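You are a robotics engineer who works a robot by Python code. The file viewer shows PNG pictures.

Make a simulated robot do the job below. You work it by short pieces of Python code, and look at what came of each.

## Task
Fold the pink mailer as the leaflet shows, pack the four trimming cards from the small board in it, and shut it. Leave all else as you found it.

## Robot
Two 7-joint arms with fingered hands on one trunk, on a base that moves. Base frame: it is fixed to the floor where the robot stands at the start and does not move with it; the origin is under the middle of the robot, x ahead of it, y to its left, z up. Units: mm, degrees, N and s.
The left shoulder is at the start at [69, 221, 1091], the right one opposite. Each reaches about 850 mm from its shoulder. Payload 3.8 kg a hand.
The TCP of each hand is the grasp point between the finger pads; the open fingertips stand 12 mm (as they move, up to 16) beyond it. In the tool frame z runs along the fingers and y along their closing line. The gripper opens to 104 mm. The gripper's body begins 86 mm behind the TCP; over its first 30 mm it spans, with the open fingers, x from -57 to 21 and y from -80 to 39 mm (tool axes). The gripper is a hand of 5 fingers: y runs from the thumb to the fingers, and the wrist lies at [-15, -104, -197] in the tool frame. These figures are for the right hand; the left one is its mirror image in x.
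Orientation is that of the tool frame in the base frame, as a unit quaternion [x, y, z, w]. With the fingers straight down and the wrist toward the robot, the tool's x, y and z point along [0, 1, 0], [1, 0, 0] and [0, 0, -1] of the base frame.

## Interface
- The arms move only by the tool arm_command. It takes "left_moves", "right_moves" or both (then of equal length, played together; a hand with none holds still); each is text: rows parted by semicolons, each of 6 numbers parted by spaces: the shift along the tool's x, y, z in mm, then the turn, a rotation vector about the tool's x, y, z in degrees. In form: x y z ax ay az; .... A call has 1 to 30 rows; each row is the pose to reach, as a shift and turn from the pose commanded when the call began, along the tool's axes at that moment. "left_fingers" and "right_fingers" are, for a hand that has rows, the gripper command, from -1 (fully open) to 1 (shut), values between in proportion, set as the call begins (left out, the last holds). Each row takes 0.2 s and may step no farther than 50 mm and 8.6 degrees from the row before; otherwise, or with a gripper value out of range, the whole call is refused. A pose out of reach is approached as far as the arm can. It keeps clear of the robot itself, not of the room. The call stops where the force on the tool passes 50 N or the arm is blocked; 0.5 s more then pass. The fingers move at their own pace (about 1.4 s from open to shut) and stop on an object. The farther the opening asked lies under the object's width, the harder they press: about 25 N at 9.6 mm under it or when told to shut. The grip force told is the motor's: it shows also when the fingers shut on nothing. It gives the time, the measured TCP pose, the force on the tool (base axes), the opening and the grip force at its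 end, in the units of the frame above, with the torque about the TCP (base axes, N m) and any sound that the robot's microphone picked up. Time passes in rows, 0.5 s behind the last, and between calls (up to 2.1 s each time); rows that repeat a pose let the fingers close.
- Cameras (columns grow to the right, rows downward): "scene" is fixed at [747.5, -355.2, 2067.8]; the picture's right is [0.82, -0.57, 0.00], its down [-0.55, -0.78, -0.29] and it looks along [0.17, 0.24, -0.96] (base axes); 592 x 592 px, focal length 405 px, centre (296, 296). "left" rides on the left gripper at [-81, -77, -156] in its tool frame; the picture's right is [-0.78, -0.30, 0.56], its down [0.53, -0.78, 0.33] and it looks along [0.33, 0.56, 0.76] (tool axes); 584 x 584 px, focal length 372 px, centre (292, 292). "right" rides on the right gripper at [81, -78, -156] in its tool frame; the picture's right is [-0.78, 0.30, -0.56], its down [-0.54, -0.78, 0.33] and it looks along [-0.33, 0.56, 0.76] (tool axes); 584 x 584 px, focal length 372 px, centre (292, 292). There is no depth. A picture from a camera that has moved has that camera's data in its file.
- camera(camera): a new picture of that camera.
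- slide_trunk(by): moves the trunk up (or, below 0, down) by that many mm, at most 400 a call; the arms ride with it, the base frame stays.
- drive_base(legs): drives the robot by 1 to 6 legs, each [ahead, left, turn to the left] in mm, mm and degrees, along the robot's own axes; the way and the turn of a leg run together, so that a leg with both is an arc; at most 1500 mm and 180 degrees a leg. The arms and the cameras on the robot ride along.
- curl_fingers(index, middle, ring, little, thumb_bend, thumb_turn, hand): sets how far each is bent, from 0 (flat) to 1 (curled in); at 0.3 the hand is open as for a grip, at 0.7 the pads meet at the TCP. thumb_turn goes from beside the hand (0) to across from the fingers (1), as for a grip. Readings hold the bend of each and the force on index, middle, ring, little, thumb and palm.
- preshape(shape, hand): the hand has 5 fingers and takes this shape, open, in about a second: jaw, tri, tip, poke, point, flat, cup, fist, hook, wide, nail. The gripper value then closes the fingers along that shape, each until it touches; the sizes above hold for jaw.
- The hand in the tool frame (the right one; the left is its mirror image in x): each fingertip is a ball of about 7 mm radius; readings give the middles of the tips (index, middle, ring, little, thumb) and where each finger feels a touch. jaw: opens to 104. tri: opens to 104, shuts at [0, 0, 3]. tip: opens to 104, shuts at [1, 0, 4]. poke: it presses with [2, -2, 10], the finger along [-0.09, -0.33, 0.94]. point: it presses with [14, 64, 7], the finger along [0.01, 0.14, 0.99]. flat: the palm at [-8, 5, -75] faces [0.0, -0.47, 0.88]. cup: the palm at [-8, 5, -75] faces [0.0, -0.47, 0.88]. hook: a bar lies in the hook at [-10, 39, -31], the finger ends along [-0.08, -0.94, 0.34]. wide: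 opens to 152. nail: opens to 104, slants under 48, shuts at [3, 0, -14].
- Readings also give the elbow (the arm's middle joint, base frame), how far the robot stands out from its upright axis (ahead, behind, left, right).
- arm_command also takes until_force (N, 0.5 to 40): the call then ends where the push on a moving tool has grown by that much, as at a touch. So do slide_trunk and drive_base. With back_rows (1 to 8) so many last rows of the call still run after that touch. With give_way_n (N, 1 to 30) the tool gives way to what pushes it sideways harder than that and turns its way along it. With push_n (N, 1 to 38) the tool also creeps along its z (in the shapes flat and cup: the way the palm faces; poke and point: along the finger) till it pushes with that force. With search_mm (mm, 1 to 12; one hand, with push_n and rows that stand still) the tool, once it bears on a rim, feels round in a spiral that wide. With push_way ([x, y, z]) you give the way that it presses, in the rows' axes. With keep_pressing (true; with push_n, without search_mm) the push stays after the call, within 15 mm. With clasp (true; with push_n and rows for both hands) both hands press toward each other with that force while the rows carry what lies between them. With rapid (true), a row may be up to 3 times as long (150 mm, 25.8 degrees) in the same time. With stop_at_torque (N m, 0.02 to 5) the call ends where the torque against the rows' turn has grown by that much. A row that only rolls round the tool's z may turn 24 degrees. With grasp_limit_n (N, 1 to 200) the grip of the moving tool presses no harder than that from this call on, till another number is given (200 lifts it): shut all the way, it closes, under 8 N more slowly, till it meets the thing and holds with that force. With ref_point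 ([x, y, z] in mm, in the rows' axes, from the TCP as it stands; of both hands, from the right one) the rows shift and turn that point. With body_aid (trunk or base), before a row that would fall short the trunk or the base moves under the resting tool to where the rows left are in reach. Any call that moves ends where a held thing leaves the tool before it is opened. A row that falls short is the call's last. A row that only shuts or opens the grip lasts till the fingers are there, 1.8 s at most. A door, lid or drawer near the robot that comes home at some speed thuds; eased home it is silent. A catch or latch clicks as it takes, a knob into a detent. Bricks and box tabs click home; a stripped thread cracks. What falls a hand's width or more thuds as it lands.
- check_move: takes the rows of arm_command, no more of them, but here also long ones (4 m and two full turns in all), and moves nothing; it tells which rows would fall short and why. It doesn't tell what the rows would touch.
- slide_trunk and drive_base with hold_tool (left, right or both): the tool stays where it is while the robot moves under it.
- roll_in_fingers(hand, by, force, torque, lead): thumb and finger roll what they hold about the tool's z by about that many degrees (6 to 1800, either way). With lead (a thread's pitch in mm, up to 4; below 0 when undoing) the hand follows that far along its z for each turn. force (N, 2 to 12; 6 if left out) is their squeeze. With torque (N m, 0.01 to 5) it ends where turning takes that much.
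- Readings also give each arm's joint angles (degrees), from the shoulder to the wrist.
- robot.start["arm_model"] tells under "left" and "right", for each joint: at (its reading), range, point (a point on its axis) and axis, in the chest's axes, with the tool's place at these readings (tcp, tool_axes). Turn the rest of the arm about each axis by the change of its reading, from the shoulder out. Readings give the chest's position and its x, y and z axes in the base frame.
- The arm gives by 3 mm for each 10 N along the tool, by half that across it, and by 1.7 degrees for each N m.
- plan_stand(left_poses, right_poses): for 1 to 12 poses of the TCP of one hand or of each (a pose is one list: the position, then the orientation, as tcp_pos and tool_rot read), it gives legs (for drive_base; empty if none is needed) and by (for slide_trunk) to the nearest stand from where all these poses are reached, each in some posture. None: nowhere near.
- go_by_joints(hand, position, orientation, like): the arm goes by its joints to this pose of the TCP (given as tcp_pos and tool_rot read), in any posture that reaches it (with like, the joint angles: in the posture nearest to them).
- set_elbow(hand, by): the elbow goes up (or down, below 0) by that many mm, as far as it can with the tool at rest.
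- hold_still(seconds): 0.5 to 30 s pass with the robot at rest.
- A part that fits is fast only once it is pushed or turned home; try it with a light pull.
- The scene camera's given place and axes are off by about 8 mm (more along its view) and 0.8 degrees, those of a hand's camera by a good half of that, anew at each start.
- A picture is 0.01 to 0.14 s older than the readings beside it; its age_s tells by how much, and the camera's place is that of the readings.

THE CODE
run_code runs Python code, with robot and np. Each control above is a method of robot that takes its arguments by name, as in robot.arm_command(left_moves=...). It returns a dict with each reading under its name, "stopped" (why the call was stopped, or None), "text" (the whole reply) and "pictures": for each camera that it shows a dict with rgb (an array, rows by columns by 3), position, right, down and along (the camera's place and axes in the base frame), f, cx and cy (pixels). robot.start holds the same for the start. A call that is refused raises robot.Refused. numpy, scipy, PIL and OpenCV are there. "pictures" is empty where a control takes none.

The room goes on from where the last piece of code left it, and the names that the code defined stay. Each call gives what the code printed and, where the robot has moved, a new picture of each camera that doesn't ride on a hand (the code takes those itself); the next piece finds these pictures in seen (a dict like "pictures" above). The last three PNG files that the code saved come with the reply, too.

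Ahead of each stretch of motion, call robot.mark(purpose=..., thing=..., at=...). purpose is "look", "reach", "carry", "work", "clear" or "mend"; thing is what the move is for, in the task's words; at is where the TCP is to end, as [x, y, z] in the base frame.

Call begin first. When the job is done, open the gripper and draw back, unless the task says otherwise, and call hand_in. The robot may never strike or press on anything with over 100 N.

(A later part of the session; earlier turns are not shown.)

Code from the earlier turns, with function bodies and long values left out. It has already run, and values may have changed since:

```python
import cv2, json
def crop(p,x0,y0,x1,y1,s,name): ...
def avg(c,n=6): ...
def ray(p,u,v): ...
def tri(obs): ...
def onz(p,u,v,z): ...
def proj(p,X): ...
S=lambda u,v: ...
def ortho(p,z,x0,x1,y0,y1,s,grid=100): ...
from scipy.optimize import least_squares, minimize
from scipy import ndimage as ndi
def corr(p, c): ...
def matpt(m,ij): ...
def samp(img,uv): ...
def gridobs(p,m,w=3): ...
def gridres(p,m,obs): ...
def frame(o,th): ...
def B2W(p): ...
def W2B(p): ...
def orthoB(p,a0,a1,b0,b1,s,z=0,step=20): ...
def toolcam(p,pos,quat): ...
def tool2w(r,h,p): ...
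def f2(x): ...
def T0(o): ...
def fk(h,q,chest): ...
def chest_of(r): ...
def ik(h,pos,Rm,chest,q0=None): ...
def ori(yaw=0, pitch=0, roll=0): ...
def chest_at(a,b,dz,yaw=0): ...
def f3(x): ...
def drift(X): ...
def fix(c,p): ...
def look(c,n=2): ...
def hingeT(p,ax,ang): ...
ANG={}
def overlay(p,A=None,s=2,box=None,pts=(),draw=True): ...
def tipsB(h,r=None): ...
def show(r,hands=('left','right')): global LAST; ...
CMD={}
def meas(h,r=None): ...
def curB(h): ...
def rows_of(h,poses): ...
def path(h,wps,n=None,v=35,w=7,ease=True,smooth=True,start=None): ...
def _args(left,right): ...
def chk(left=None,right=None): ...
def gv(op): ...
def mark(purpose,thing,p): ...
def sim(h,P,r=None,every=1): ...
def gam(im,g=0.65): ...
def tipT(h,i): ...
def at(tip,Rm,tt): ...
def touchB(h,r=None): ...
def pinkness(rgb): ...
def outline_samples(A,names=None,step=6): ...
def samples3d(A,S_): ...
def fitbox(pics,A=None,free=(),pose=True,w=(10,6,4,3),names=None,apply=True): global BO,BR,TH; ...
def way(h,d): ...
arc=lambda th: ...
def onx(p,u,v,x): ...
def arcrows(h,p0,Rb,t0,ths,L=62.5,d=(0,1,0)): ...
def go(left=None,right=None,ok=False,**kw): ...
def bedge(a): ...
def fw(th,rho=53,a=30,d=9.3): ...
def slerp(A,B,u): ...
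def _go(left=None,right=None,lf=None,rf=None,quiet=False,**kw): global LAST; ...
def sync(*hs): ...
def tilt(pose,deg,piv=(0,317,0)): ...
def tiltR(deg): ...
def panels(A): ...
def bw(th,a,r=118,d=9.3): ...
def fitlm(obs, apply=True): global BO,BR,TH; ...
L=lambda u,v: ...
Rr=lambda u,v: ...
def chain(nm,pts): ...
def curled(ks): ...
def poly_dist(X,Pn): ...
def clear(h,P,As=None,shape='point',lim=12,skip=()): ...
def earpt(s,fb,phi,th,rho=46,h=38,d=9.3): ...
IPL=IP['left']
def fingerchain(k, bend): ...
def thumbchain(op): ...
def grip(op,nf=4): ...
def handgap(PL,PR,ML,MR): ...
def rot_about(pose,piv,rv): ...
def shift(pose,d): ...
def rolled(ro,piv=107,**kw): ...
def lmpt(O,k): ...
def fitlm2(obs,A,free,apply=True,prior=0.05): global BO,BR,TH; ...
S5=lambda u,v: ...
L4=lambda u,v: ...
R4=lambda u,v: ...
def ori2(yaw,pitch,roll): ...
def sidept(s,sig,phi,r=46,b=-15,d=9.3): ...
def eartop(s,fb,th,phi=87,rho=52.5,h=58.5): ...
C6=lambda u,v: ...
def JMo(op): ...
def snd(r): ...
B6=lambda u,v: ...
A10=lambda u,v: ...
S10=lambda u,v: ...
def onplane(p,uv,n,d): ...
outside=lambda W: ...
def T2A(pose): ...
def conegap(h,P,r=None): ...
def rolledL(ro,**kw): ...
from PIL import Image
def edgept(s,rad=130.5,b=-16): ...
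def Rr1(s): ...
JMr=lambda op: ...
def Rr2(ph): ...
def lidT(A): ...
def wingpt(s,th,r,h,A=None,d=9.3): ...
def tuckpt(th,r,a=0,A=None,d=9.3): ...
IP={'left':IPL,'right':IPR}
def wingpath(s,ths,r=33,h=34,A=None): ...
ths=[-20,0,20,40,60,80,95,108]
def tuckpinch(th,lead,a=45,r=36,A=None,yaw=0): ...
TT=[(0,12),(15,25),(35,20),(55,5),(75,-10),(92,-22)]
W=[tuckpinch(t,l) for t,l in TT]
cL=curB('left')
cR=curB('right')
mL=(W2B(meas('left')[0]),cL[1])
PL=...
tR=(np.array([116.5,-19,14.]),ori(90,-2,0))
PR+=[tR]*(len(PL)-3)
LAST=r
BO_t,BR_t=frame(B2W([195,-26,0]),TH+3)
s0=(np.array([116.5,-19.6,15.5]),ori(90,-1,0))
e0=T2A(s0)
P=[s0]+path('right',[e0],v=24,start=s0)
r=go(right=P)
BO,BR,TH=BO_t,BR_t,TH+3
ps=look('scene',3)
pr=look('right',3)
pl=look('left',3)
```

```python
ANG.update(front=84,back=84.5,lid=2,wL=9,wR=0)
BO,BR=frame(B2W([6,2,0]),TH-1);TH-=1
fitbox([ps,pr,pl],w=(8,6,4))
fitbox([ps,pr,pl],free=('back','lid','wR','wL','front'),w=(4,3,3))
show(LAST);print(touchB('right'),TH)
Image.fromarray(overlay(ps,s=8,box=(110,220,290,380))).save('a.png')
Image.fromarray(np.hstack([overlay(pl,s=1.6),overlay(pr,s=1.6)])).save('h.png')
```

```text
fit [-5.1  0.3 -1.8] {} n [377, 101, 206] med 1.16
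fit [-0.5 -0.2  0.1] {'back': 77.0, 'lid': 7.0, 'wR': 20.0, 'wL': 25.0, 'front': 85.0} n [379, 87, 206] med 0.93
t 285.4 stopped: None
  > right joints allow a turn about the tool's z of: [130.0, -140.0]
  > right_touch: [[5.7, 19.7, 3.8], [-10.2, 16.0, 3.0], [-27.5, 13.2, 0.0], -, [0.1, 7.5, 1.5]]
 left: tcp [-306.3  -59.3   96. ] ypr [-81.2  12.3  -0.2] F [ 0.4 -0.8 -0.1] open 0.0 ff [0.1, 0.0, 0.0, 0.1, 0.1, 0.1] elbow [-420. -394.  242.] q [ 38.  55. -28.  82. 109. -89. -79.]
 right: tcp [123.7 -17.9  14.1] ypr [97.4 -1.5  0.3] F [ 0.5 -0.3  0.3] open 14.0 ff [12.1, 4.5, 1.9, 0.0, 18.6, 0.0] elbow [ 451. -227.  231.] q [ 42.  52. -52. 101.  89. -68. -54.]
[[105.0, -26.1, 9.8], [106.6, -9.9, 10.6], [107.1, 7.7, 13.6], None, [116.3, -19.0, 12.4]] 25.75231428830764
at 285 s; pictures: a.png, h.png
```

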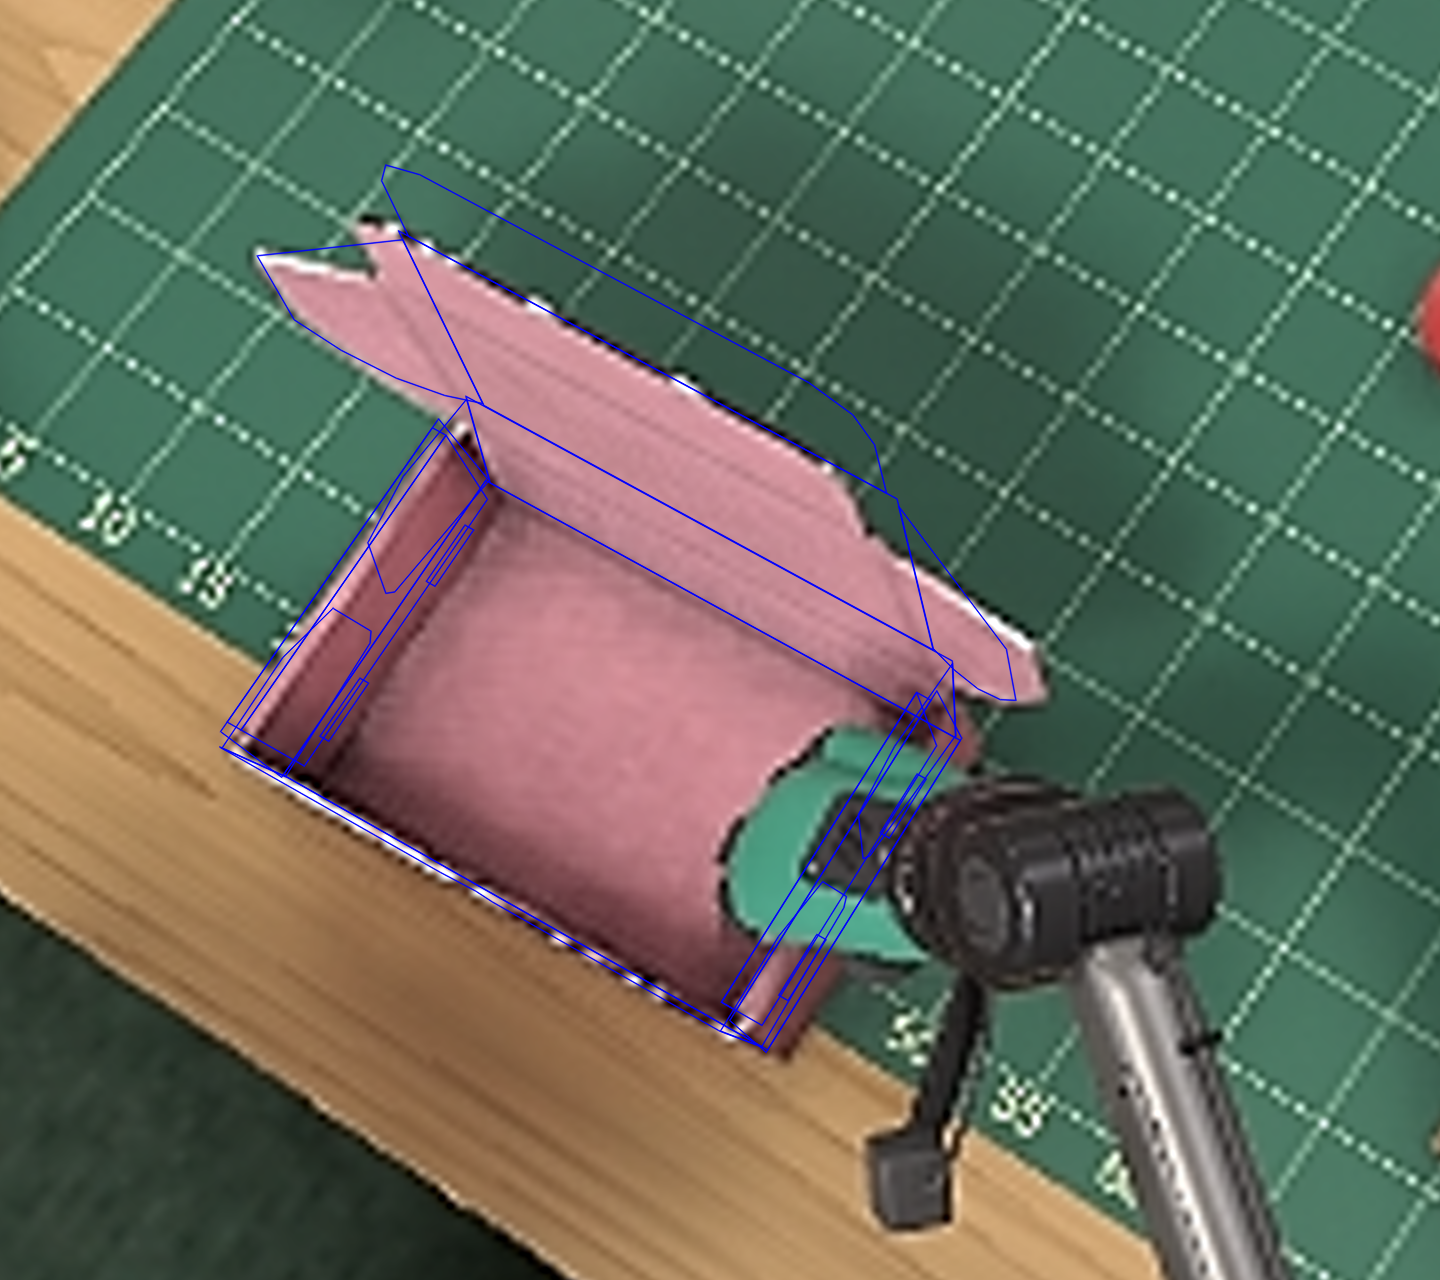

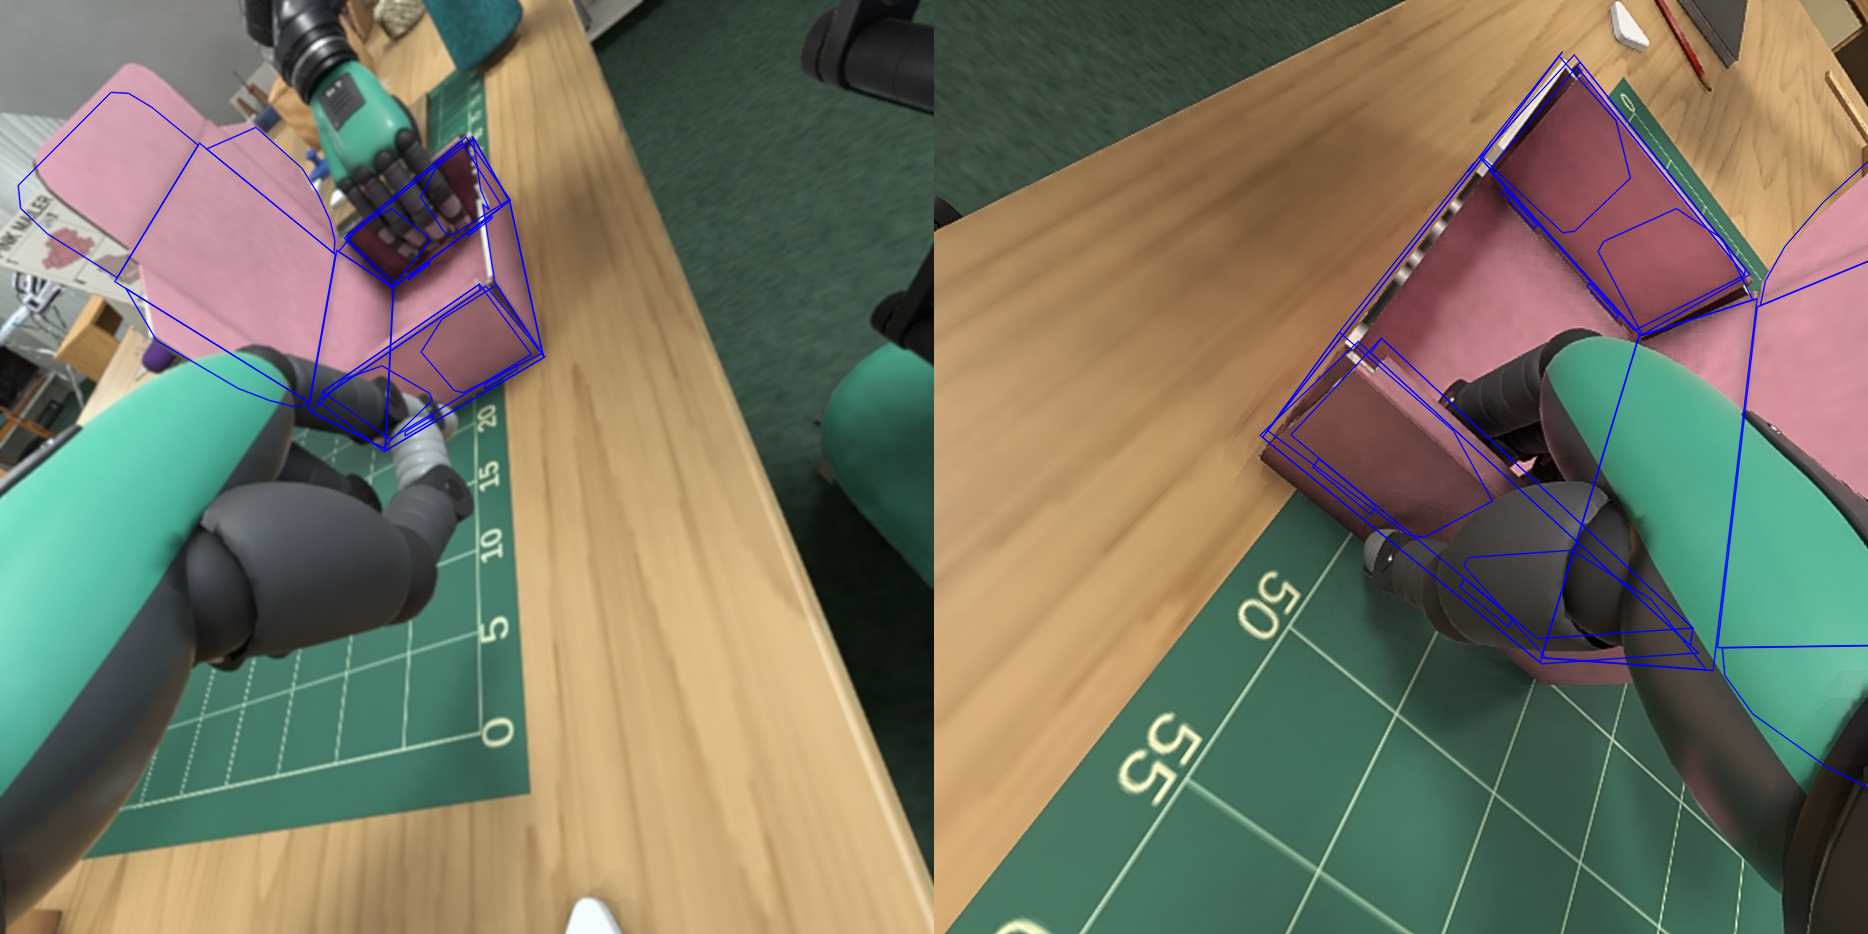

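```python
ANG.update(front=85,back=84.5,lid=2,wL=9,wR=0)
S8=lambda x,y:(110+x/8,220+y/8)
obs=[(ps,S8(258,252),('wL',5)),(ps,S8(1033,645),('wR',5)),(ps,S8(1046,692),('wR',4)),(ps,S8(237,742),('front',6)),(ps,S8(737,1035),('front',2)),(ps,S8(465,425),('back',3)),
(pl,L(147,333),('wL',5)),(pl,L(492,283),('front',6)),(pl,L(467,143),('front',2)),(pl,L(254,124),('wR',5)),
(pr,Rr(1570,67),('front',6)),(pr,Rr(1353,350),('front',2)),(pr,Rr(1752,292),('back',3))]
fitlm2(obs,ANG,('front','back','lid','wL','wR'))
show(LAST);print(touchB('right'),TH)
Image.fromarray(overlay(ps,s=8,box=(110,220,290,380))).save('a.png')
Image.fromarray(np.hstack([overlay(pl,s=1.6),overlay(pr,s=1.6)])).save('h.png')
```

```text
lm [ 4.4  7.7 -0.2] {'front': 82.6, 'back': 90.7, 'lid': -5.5, 'wL': 13.7, 'wR': 5.0} res mm [[0.4, 0.5], [-0.1, 0.7], [-0.6, 1.0], [0.3, -0.6], [-0.1, -2.0], [-0.1, -1.9], [4.2, 2.8], [-3.5, 0.4], [0.0, -3.4], [-0.1, 2.0], [-1.1, -0.7], [-0.8, 0.6], [-0.2, 0.0]]
t 285.4 stopped: None
  > right joints allow a turn about the tool's z of: [130.0, -140.0]
  > right_touch: [[5.7, 19.7, 3.8], [-10.2, 16.0, 3.0], [-27.5, 13.2, 0.0], -, [0.1, 7.5, 1.5]]
 left: tcp [-310.5  -67.9   96. ] ypr [-81.   12.3  -0.2] F [ 0.4 -0.8 -0.1] open 0.0 ff [0.1, 0.0, 0.0, 0.1, 0.1, 0.1] elbow [-423. -403.  242.] q [ 38.  55. -28.  82. 109. -89. -79.]
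 right: tcp [119.3 -25.2  14.1] ypr [97.5 -1.5  0.3] F [ 0.5 -0.3  0.3] open 14.0 ff [12.1, 4.5, 1.9, 0.0, 18.6, 0.0] elbow [ 447. -233.  231.] q [ 42.  52. -52. 101.  89. -68. -54.]
[[100.7, -33.5, 9.8], [102.2, -17.2, 10.6], [102.7, 0.3, 13.6], None, [112.0, -26.3, 12.4]] 25.58292497430731
at 285 s; pictures: a.png, h.png
```

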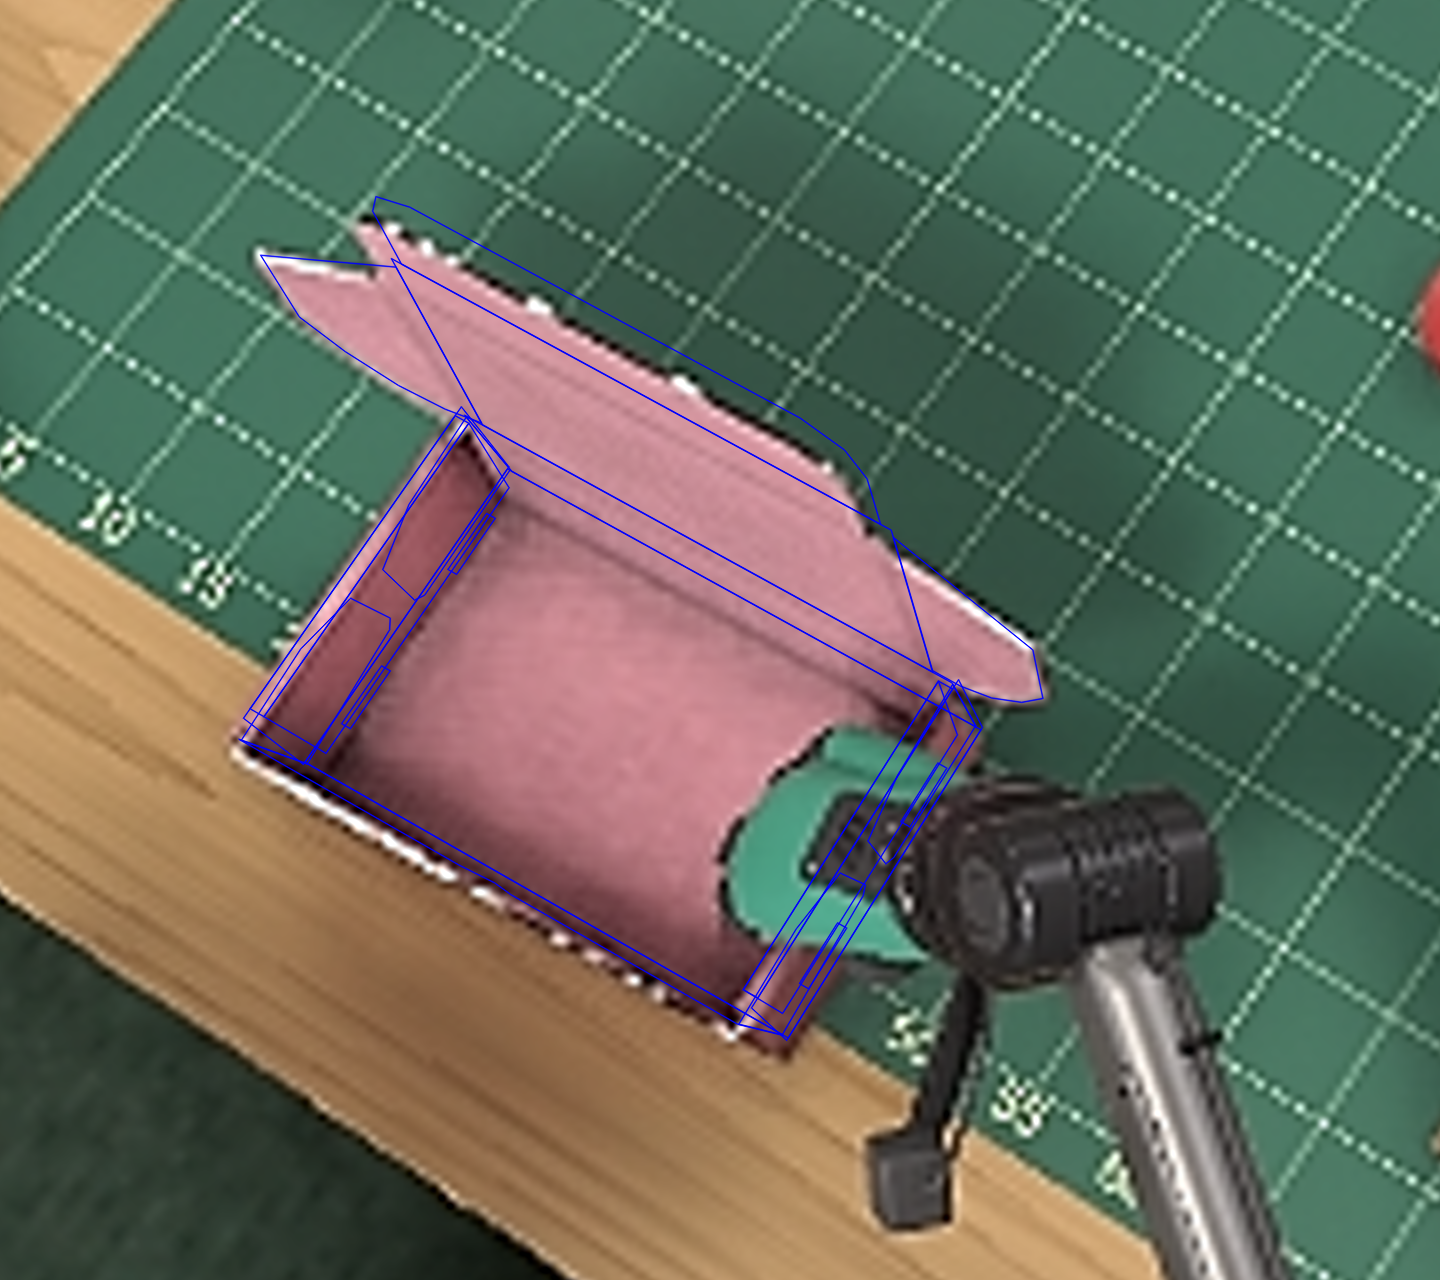

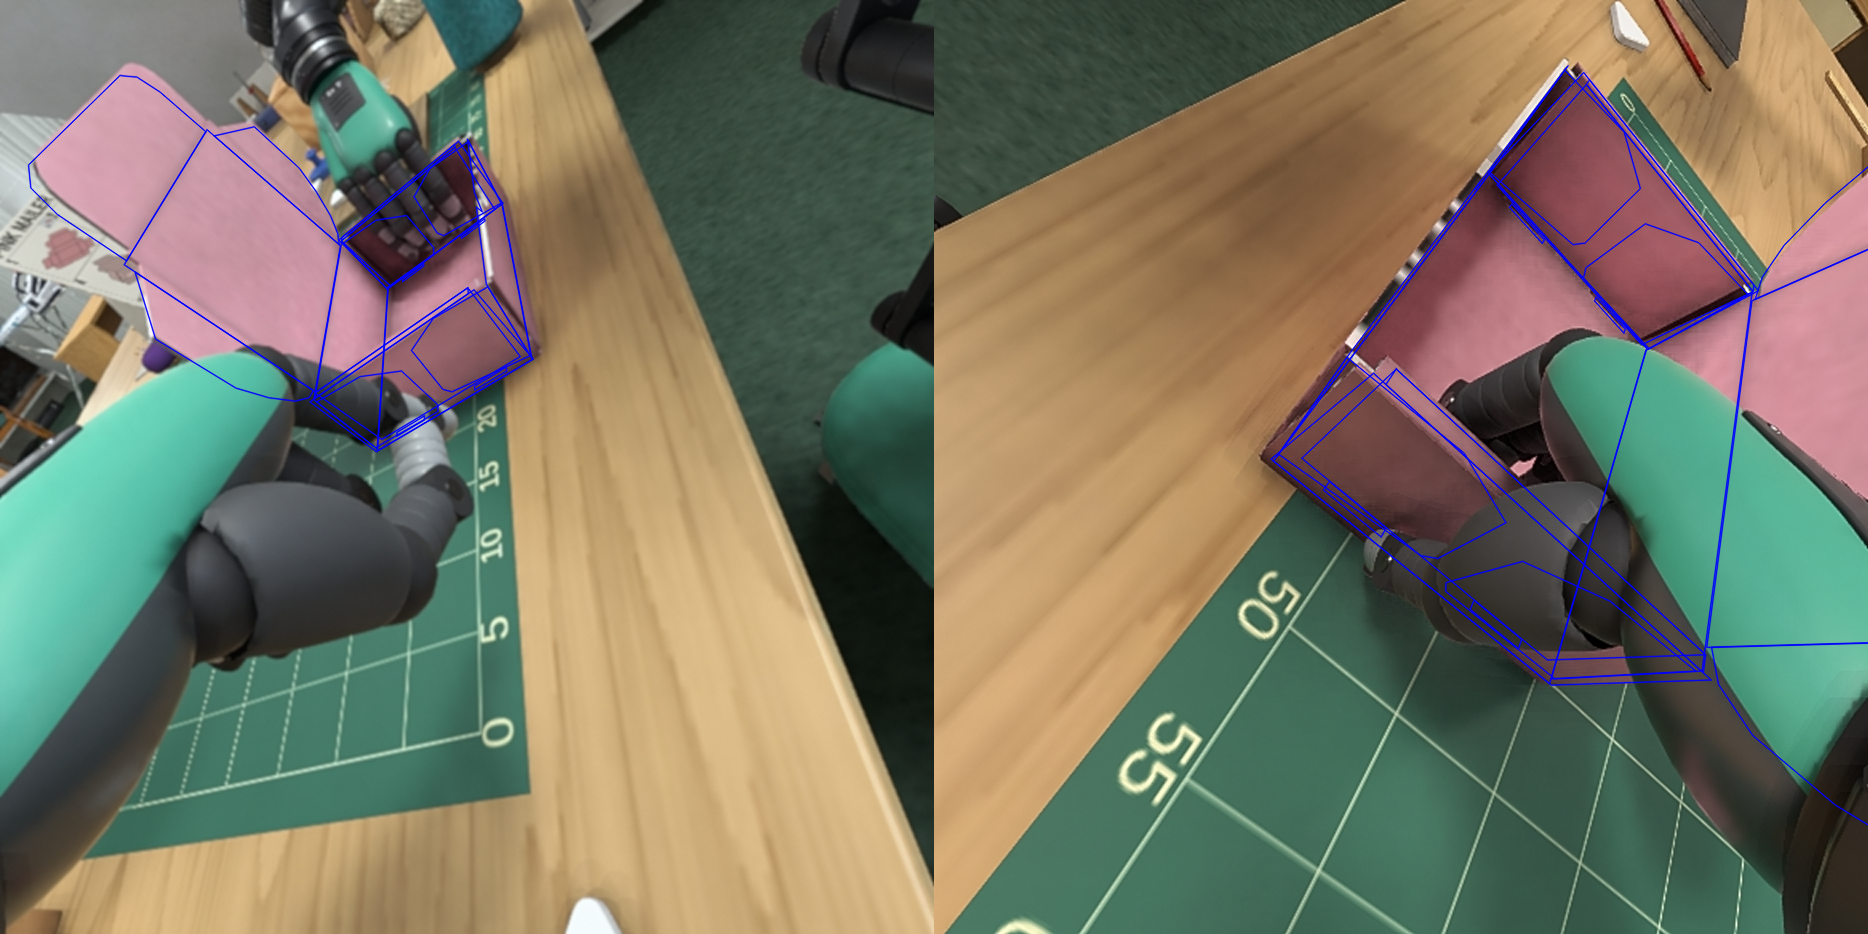

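```python
ANG.update(front=85,back=85,lid=3,wL=9,wR=0)
BO,BR=frame(B2W([1,-6,0]),TH)
fitbox([ps,pr,pl],w=(3,2,2))
fitbox([ps,pr,pl],free=('back','lid','wR','wL','front'),w=(2,2,2))
show(LAST);print(touchB('right'),TH)
Image.fromarray(overlay(ps,s=8,box=(110,220,290,380))).save('a.png')
Image.fromarray(np.hstack([overlay(pl,s=1.6),overlay(pr,s=1.6)])).save('h.png')
for h in ('left','right'):
    q,e,pts=ik(h,*meas(h),chest_of(LAST),np.array(LAST[h+'_joint angles']));print(h,W2B(pts[1]).round())
```

```text
fit [-5.1 -1.6  0.3] {} n [343, 75, 175] med 1.03
fit [-0.3 -0.1  0.2] {'back': 87.0, 'lid': -1.0, 'wR': 3.0, 'wL': 7.0, 'front': 85.0} n [345, 80, 175] med 0.84
t 285.4 stopped: None
  > right joints allow a turn about the tool's z of: [130.0, -140.0]
  > right_touch: [[5.7, 19.7, 3.8], [-10.2, 16.0, 3.0], [-27.5, 13.2, 0.0], -, [0.1, 7.5, 1.5]]
 left: tcp [-306.6  -57.6   96. ] ypr [-81.5  12.3  -0.2] F [ 0.4 -0.8 -0.1] open 0.0 ff [0.1, 0.0, 0.0, 0.1, 0.1, 0.1] elbow [-422. -392.  242.] q [ 38.  55. -28.  82. 109. -89. -79.]
 right: tcp [123.6 -18.5  14.1] ypr [97.  -1.5  0.3] F [ 0.5 -0.3  0.3] open 14.0 ff [12.1, 4.5, 1.9, 0.0, 18.6, 0.0] elbow [ 450. -229.  231.] q [ 42.  52. -52. 101.  89. -68. -54.]
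[[104.8, -26.6, 9.8], [106.5, -10.4, 10.6], [107.1, 7.1, 13.6], None, [116.2, -19.6, 12.4]] 26.068297200500766
left [-173. -475.  370.]
right [ 263. -399.  370.]
at 285 s; pictures: a.png, h.png
```

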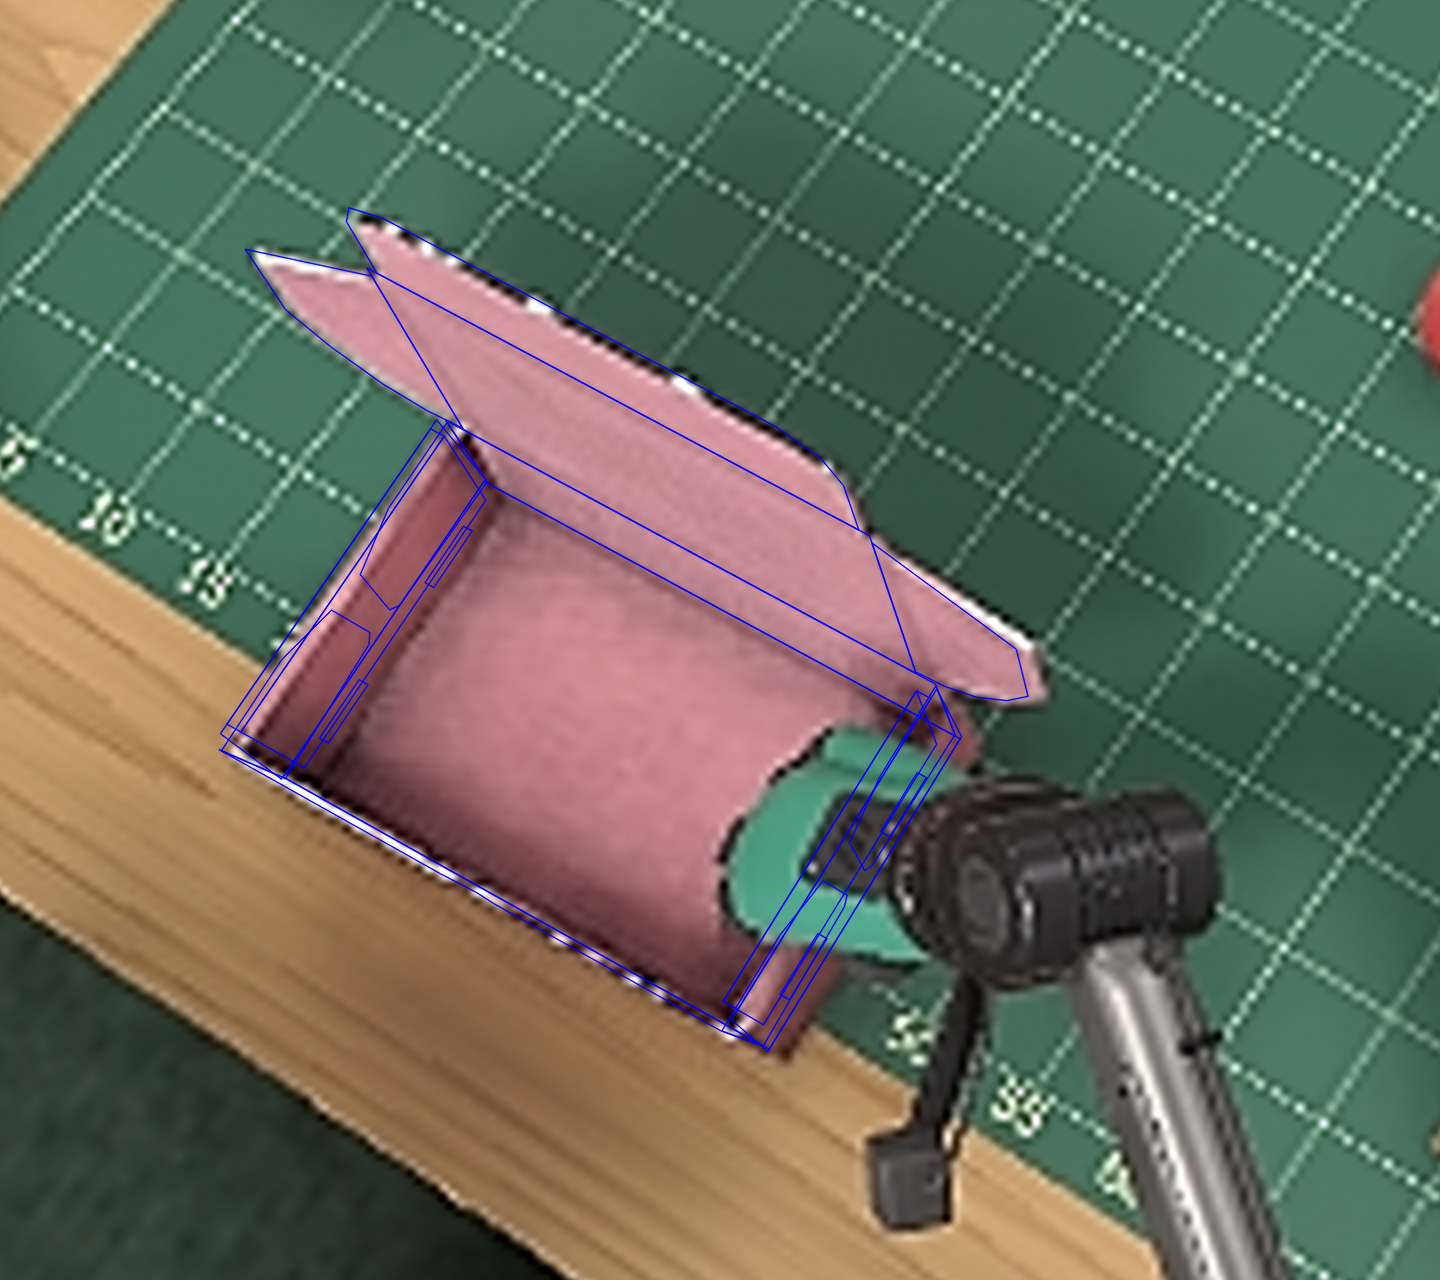

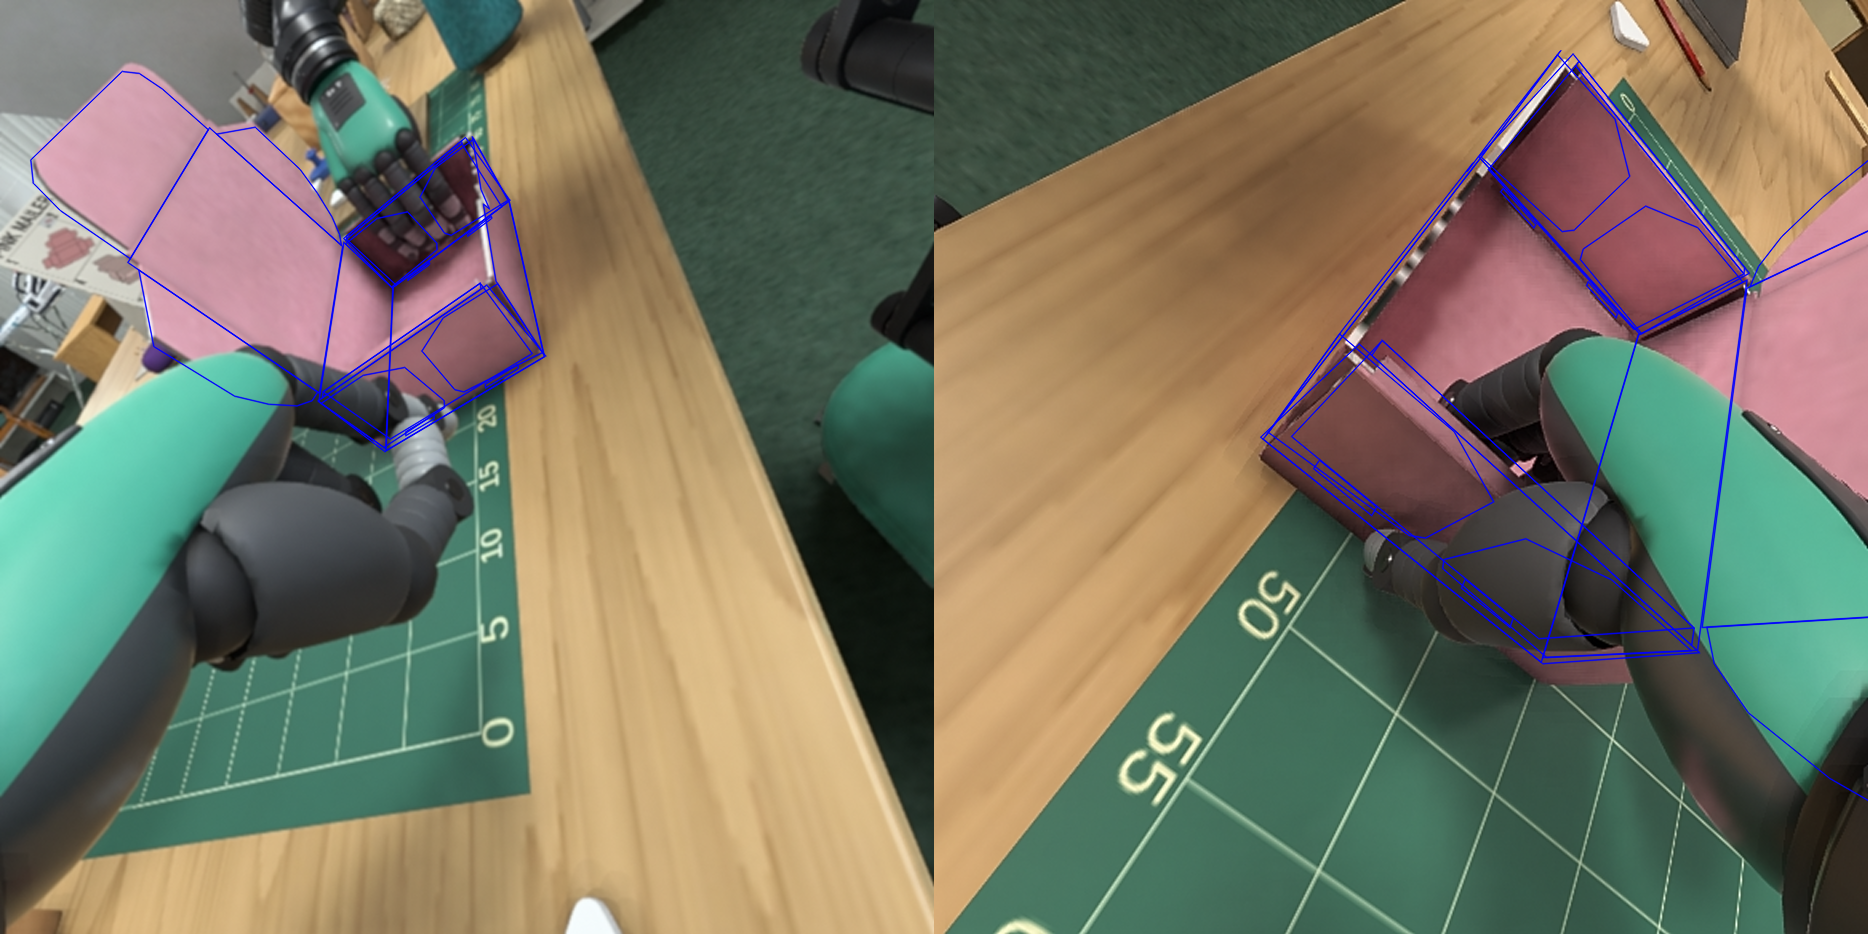

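```python
FLAT=panels({})
SG={n:np.sign(np.sum(P[:,0]*np.roll(P[:,1],-1)-np.roll(P[:,0],-1)*P[:,1])) for n,P in FLAT.items()}
def solids(A,t=2.3):
    O=[]
    for n,P in panels(A).items():
        if n.startswith('slot'): continue
        N=np.cross(P-P.mean(0),np.roll(P,-1,0)-P.mean(0)).sum(0);N=N/np.linalg.norm(N)*SG[n]
        O+=[P,P-t*N]
    return O
def inside(rgb):
    f=rgb.astype(float);pk=pinkness(rgb);mn=f.min(2);mx=f.max(2)
    return np.maximum(np.clip((pk+0.03)/0.09,0,1),np.clip((mn-150)/40,0,1)*np.clip((60-(mx-mn))/25,0,1))
def fitsil(pics,A=None,free=(),pose=True,w=(8,5,3,2),apply=True,prior=0.03,extra=None):
    global BO,BR,TH
    A=dict(ANG if A is None else A);x=np.r_[0,0,0,[A.get(k,0) for k in free]].astype(float);xi=x.copy()
    S0=solids(A);IDX=[]
    off=np.cumsum([0]+[len(P) for P in S0])
    for k,P in enumerate(S0):
        for i in range(len(P)):
            j=(i+1)%len(P);m=max(1,int(np.linalg.norm(P[i]-P[j])/4))
            IDX+=[(off[k]+i,off[k]+j,(u+.5)/m) for u in range(m)]
    I0=np.array([i[0] for i in IDX]);I1=np.array([i[1] for i in IDX]);U=np.array([i[2] for i in IDX])[:,None]
    def world(x):
        AA=dict(A,**dict(zip(free,x[3:])));o,Rm=frame(B2W([x[0],x[1],0]),TH+x[2]);V=o+np.vstack(solids(AA))@Rm.T;return V,V[I0]*(1-U)+V[I1]*U
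    IN=[ndi.gaussian_filter(inside(p['rgb']),0.6) for p in pics]
    for ww in w:
        V,X=world(x);OB=[]
        for p,im in zip(pics,IN):
            H=im.shape[0];M=np.zeros((H*4,H*4),np.uint8);zv=(V-p['position'])@p['along']
            for k in range(len(S0)):
                Q=V[off[k]:off[k+1]];z=zv[off[k]:off[k+1]]
                if z.min()<10:
                    Qn=[]
                    for i in range(len(Q)):
                        j=(i+1)%len(Q)
                        if z[i]>=10: Qn.append(Q[i])
                        if (z[i]>=10)!=(z[j]>=10): Qn.append(Q[i]+(Q[j]-Q[i])*(10-z[i])/(z[j]-z[i]))
                    if len(Qn)<3: continue
                    Q=np.array(Qn)
                cv2.fillPoly(M,[np.round(np.clip(proj(p,Q)*4-0.5,-3e4,3e4)).astype(np.int32)],255)
            M=cv2.morphologyEx(M,cv2.MORPH_CLOSE,np.ones((9,9),np.uint8))
            z=(X-p['position'])@p['along'];u=proj(p,X);D=V[I1]-V[I0];D/=np.linalg.norm(D,axis=1)[:,None]
            d=proj(p,X+D*0.5)-u;d/=np.linalg.norm(d,axis=1)[:,None]+1e-9;nn=np.c_[-d[:,1],d[:,0]]
            def mv(q): q=np.clip((q*4).astype(int),0,H*4-1);return M[q[:,1],q[:,0]]>0
            a,b=mv(u+0.45*nn),mv(u-0.45*nn);nn=nn*np.where(a,-1,1)[:,None]
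            W_=ww*(1.5 if p['f']<400 else 0.6)
            s=np.arange(-W_-2,W_+2.1,0.5);uv=u[:,None]+s[None,:,None]*nn[:,None]
            ok=(a!=b)&(z>30)&(uv.min((1,2))>2)&(uv.max((1,2))<H-2)&~mv(u+3*nn)&mv(u-2*nn)
            pr=samp(im,np.clip(uv,1,H-2));g=pr[:,:-4]-pr[:,4:];k=np.clip(g.argmax(1),1,g.shape[1]-2);I=np.arange(len(k))
            ok&=g[I,k]>0.5
            den=g[I,k-1]-2*g[I,k]+g[I,k+1];o_=s[k+2]+0.25*np.clip((g[I,k-1]-g[I,k+1])/(den-1e-9),-2,2)
            OB.append((ok,u+o_[:,None]*nn,nn,np.clip(z/p['f'],0.5,1.3)))
        def res(x):
            _,X=world(x);return np.concatenate([((proj(p,X[ok])-q[ok])*nn[ok]).sum(1)*sc[ok] for p,(ok,q,nn,sc) in zip(pics,OB)]+[x[:3]*(0.01 if pose else 100),(x[3:]-xi[3:])*prior])
        s_=least_squares(res,x,loss='cauchy',f_scale=max(1,ww/2.5));x=s_.x
    print('sil',x[:3].round(1),dict(zip(free,x[3:].round(1).tolist())),'n',[int(o[0].sum()) for o in OB],'med',np.median(abs(s_.fun)).round(2))
    if apply:
        o=B2W([x[0],x[1],0]);TH=TH+x[2];BO,BR=frame(o,TH);ANG.update(A);ANG.update(dict(zip(free,x[3:].tolist())))
    return x
BO,BR=frame(B2W([6,0,0]),TH)
fitsil([ps,pr,pl],free=('back','lid','wR','wL','front','tuck'),w=(5,3,2,2))
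print(touchB('right'),TH)
Image.fromarray(overlay(ps,s=8,box=(110,220,290,380))).save('a.png')
Image.fromarray(np.hstack([overlay(pl,s=1.6),overlay(pr,s=1.6)])).save('h.png')
```

```text
sil [0.1 3.9 0.1] {'back': 88.8, 'lid': -0.9, 'wR': 0.8, 'wL': 5.1, 'front': 84.3, 'tuck': 0.8} n [251, 108, 136] med 0.51
[[98.7, -30.7, 9.8], [100.4, -14.5, 10.6], [101.0, 3.1, 13.6], None, [110.0, -23.7, 12.4]] 26.172340352763456
at 285 s; pictures: a.png, h.png
```

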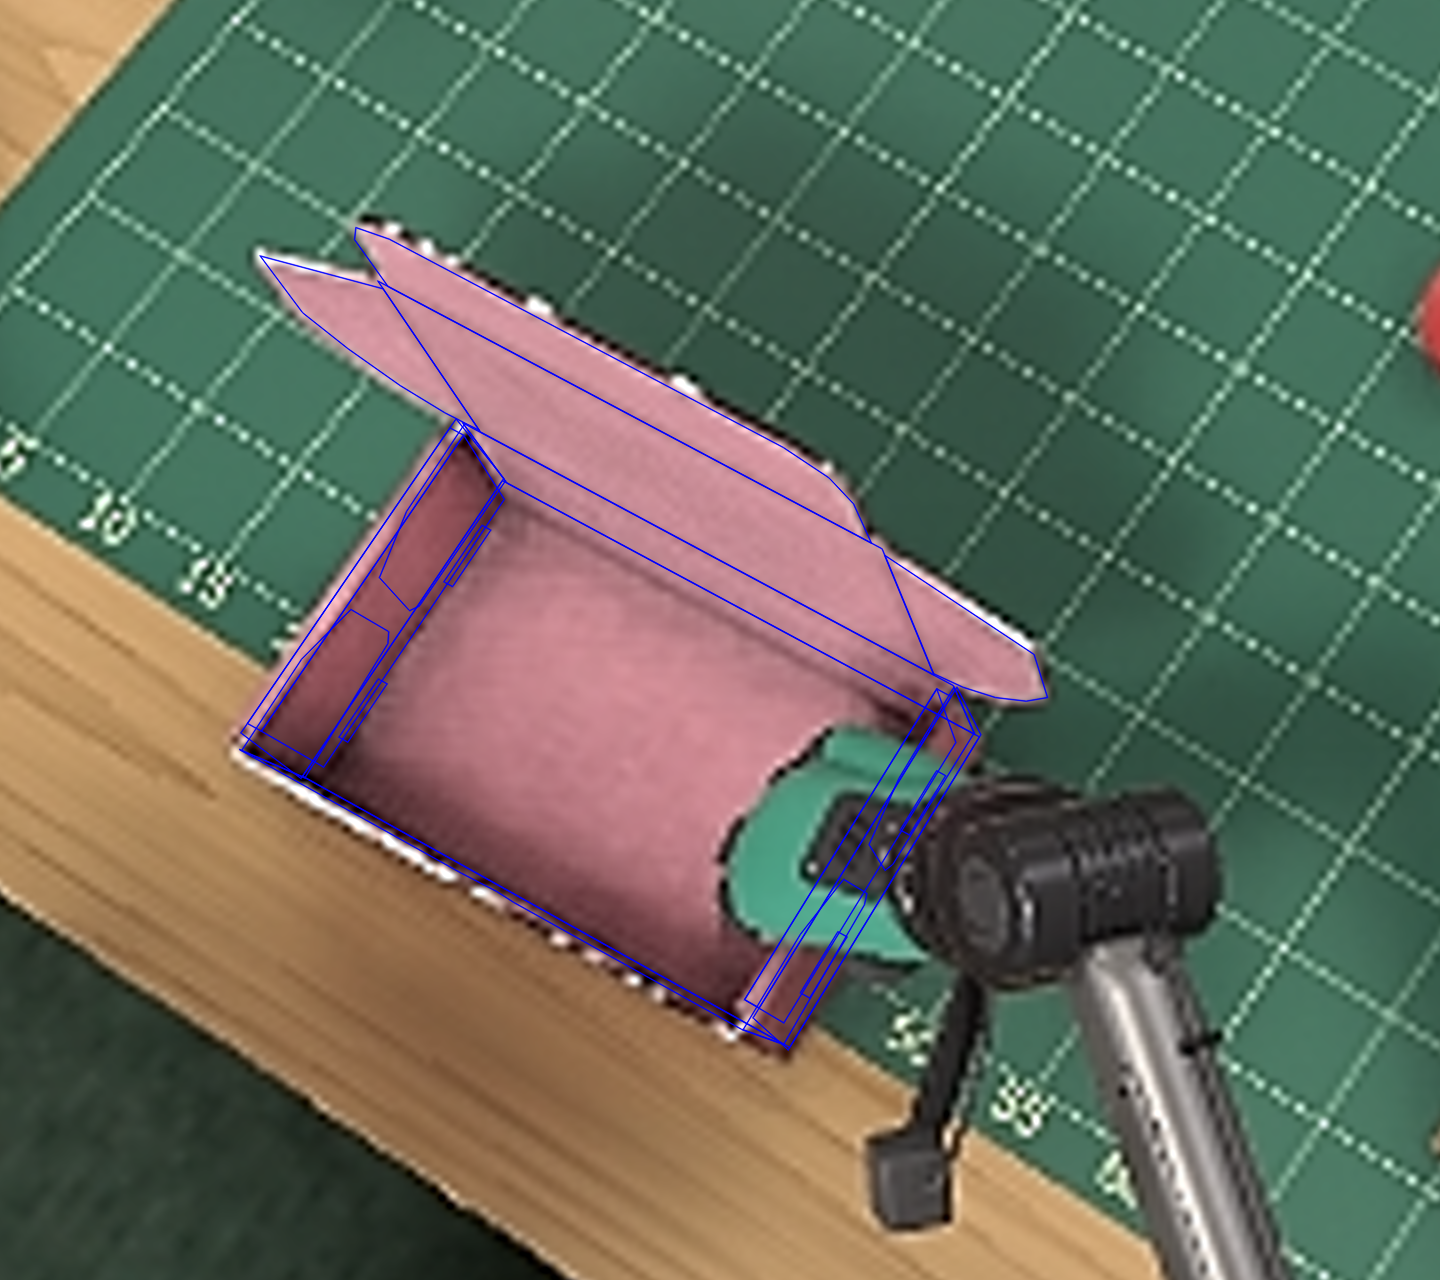

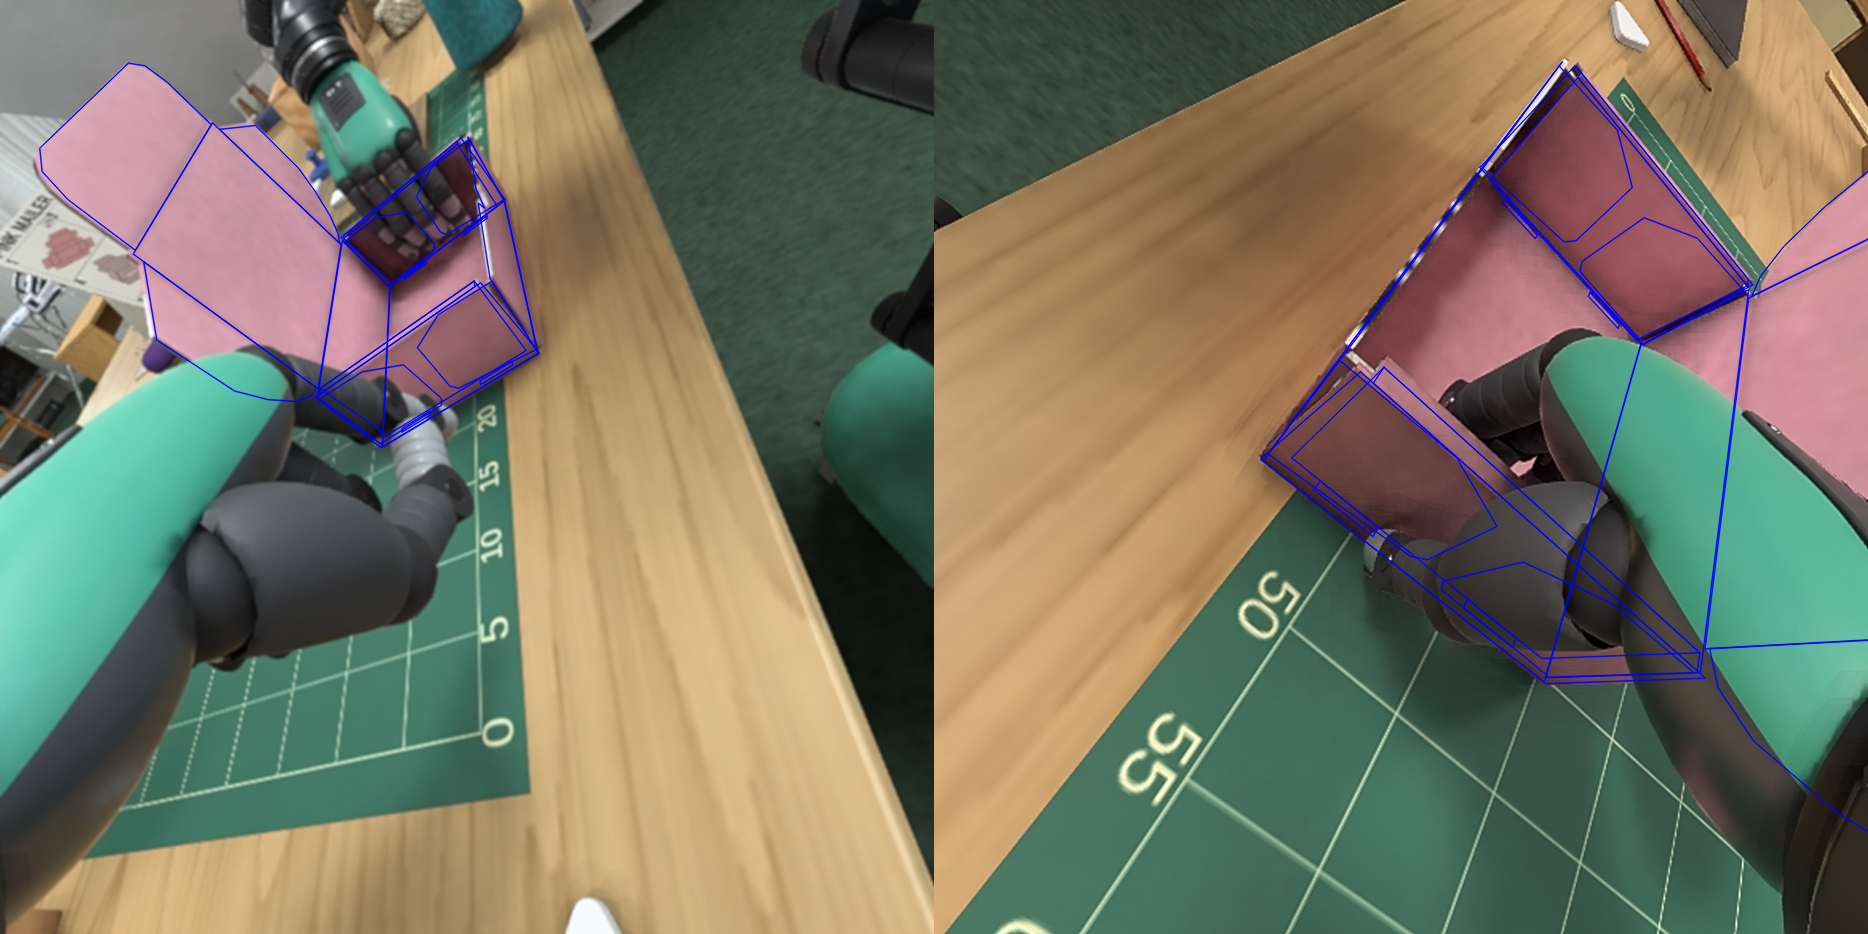

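```python
ANG['tuck']=0
def wingpose(s,t,r=33,h=34,A=None,y0=80,d=9.3):
    hd='right' if s>0 else 'left'
    Rm=ori(s*np.interp(t,[0,110],[y0,66]),np.interp(t,[0,110],[27,18]),s*np.interp(t,[0,40],[3,0]))
    return at(wingpt(s,t,r,h,A,d),Rm,IP[hd])
R0w=wingpose(-1,0)[1]
appr=[at((-178,35,104),ori(-80,22,0),IPL),at((-166,80,98),R0w,IPL),at((-148,94,96),R0w,IPL),wingpose(-1,-14)]
PA=path('left',appr,v=28);print(len(PA))
clear('left',PA,ANG,'point',lim=14);sim('left',PA[-5:]);chk(left=PA)
ths=[5,25,45,65,85,100,110]
W=[wingpose(-1,t) for t in ths]
clear('left',W,[dict(ANG,wL=t) for t in ths],'point',lim=14)
```

```text
10
1 [-298.  -50.   95.] low idxT 106 []
2 [-284.  -35.   94.] low idxT 106 []
3 [-271.  -17.   91.] low th 103 []
4 [-257.    3.   87.] low th 100 []
5 [-245.   25.   83.] low th 96 []
6 [-235.   48.   78.] low th 91 []
7 [-229.   72.   72.] low th 84 []
8 [-219.   90.   68.] low th 81 []
9 [-202.   98.   67.] low th 79 []
10 [-184.   91.   67.] low th 79 ['wL:idx 9']
1 [-235.   48.   78.] 0.0 [ 54.  32. -34.  53. 105. -88. -86.] elbow [-354. -290.  226.] d 581
2 [-229.   72.   72.] 0.0 [ 62.  24. -36.  34. 104. -91. -93.] elbow [-323. -252.  249.] d 610
3 [-219.   90.   68.] 4.2 [  72.   15.  -37.   11.  103.  -93. -103.] elbow [-284. -216.  288.] d 623
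4 [-202.   98.   67.] 5.5 [  72.   13.  -38.   11.  103.  -91. -102.] elbow [-276. -213.  288.] d 623
5 [-184.   91.   67.] 0.0 [ 66.  16. -37.  24. 104. -90. -96.] elbow [-288. -228.  262.] d 619
check: left hand would fall short: row 8, 9 (row 8: the arm is stretched; short by 10.0 mm and 1.0 degrees; another posture of the arm reaches the last pose; with body_aid the robot looks for a place from which the rows are in reach)
left fingertips at the last pose, as now bent (base frame): [[713.0, 237.0, 974.0], [684.0, 322.0, 996.0], [693.0, 335.0, 998.0], [702.0, 343.0, 1002.0], [687.0, 267.0, 988.0]]
1 [-188.   80.   67.] low th 80 ['wL:idx -1']
2 [-190.   65.   70.] low th 82 ['wL:idxT 0']
3 [-187.   51.   72.] low th 84 ['wL:idxT -0']
4 [-180.   39.   74.] low th 86 ['wL:idxT -1']
5 [-170.   30.   76.] low th 88 ['wL:idxT -1']
6 [-161.   26.   77.] low th 90 ['wL:idxT -1']
7 [-155.   24.   78.] low th 91 ['wL:idxT -1']
at 285 s; pictures: scene
```

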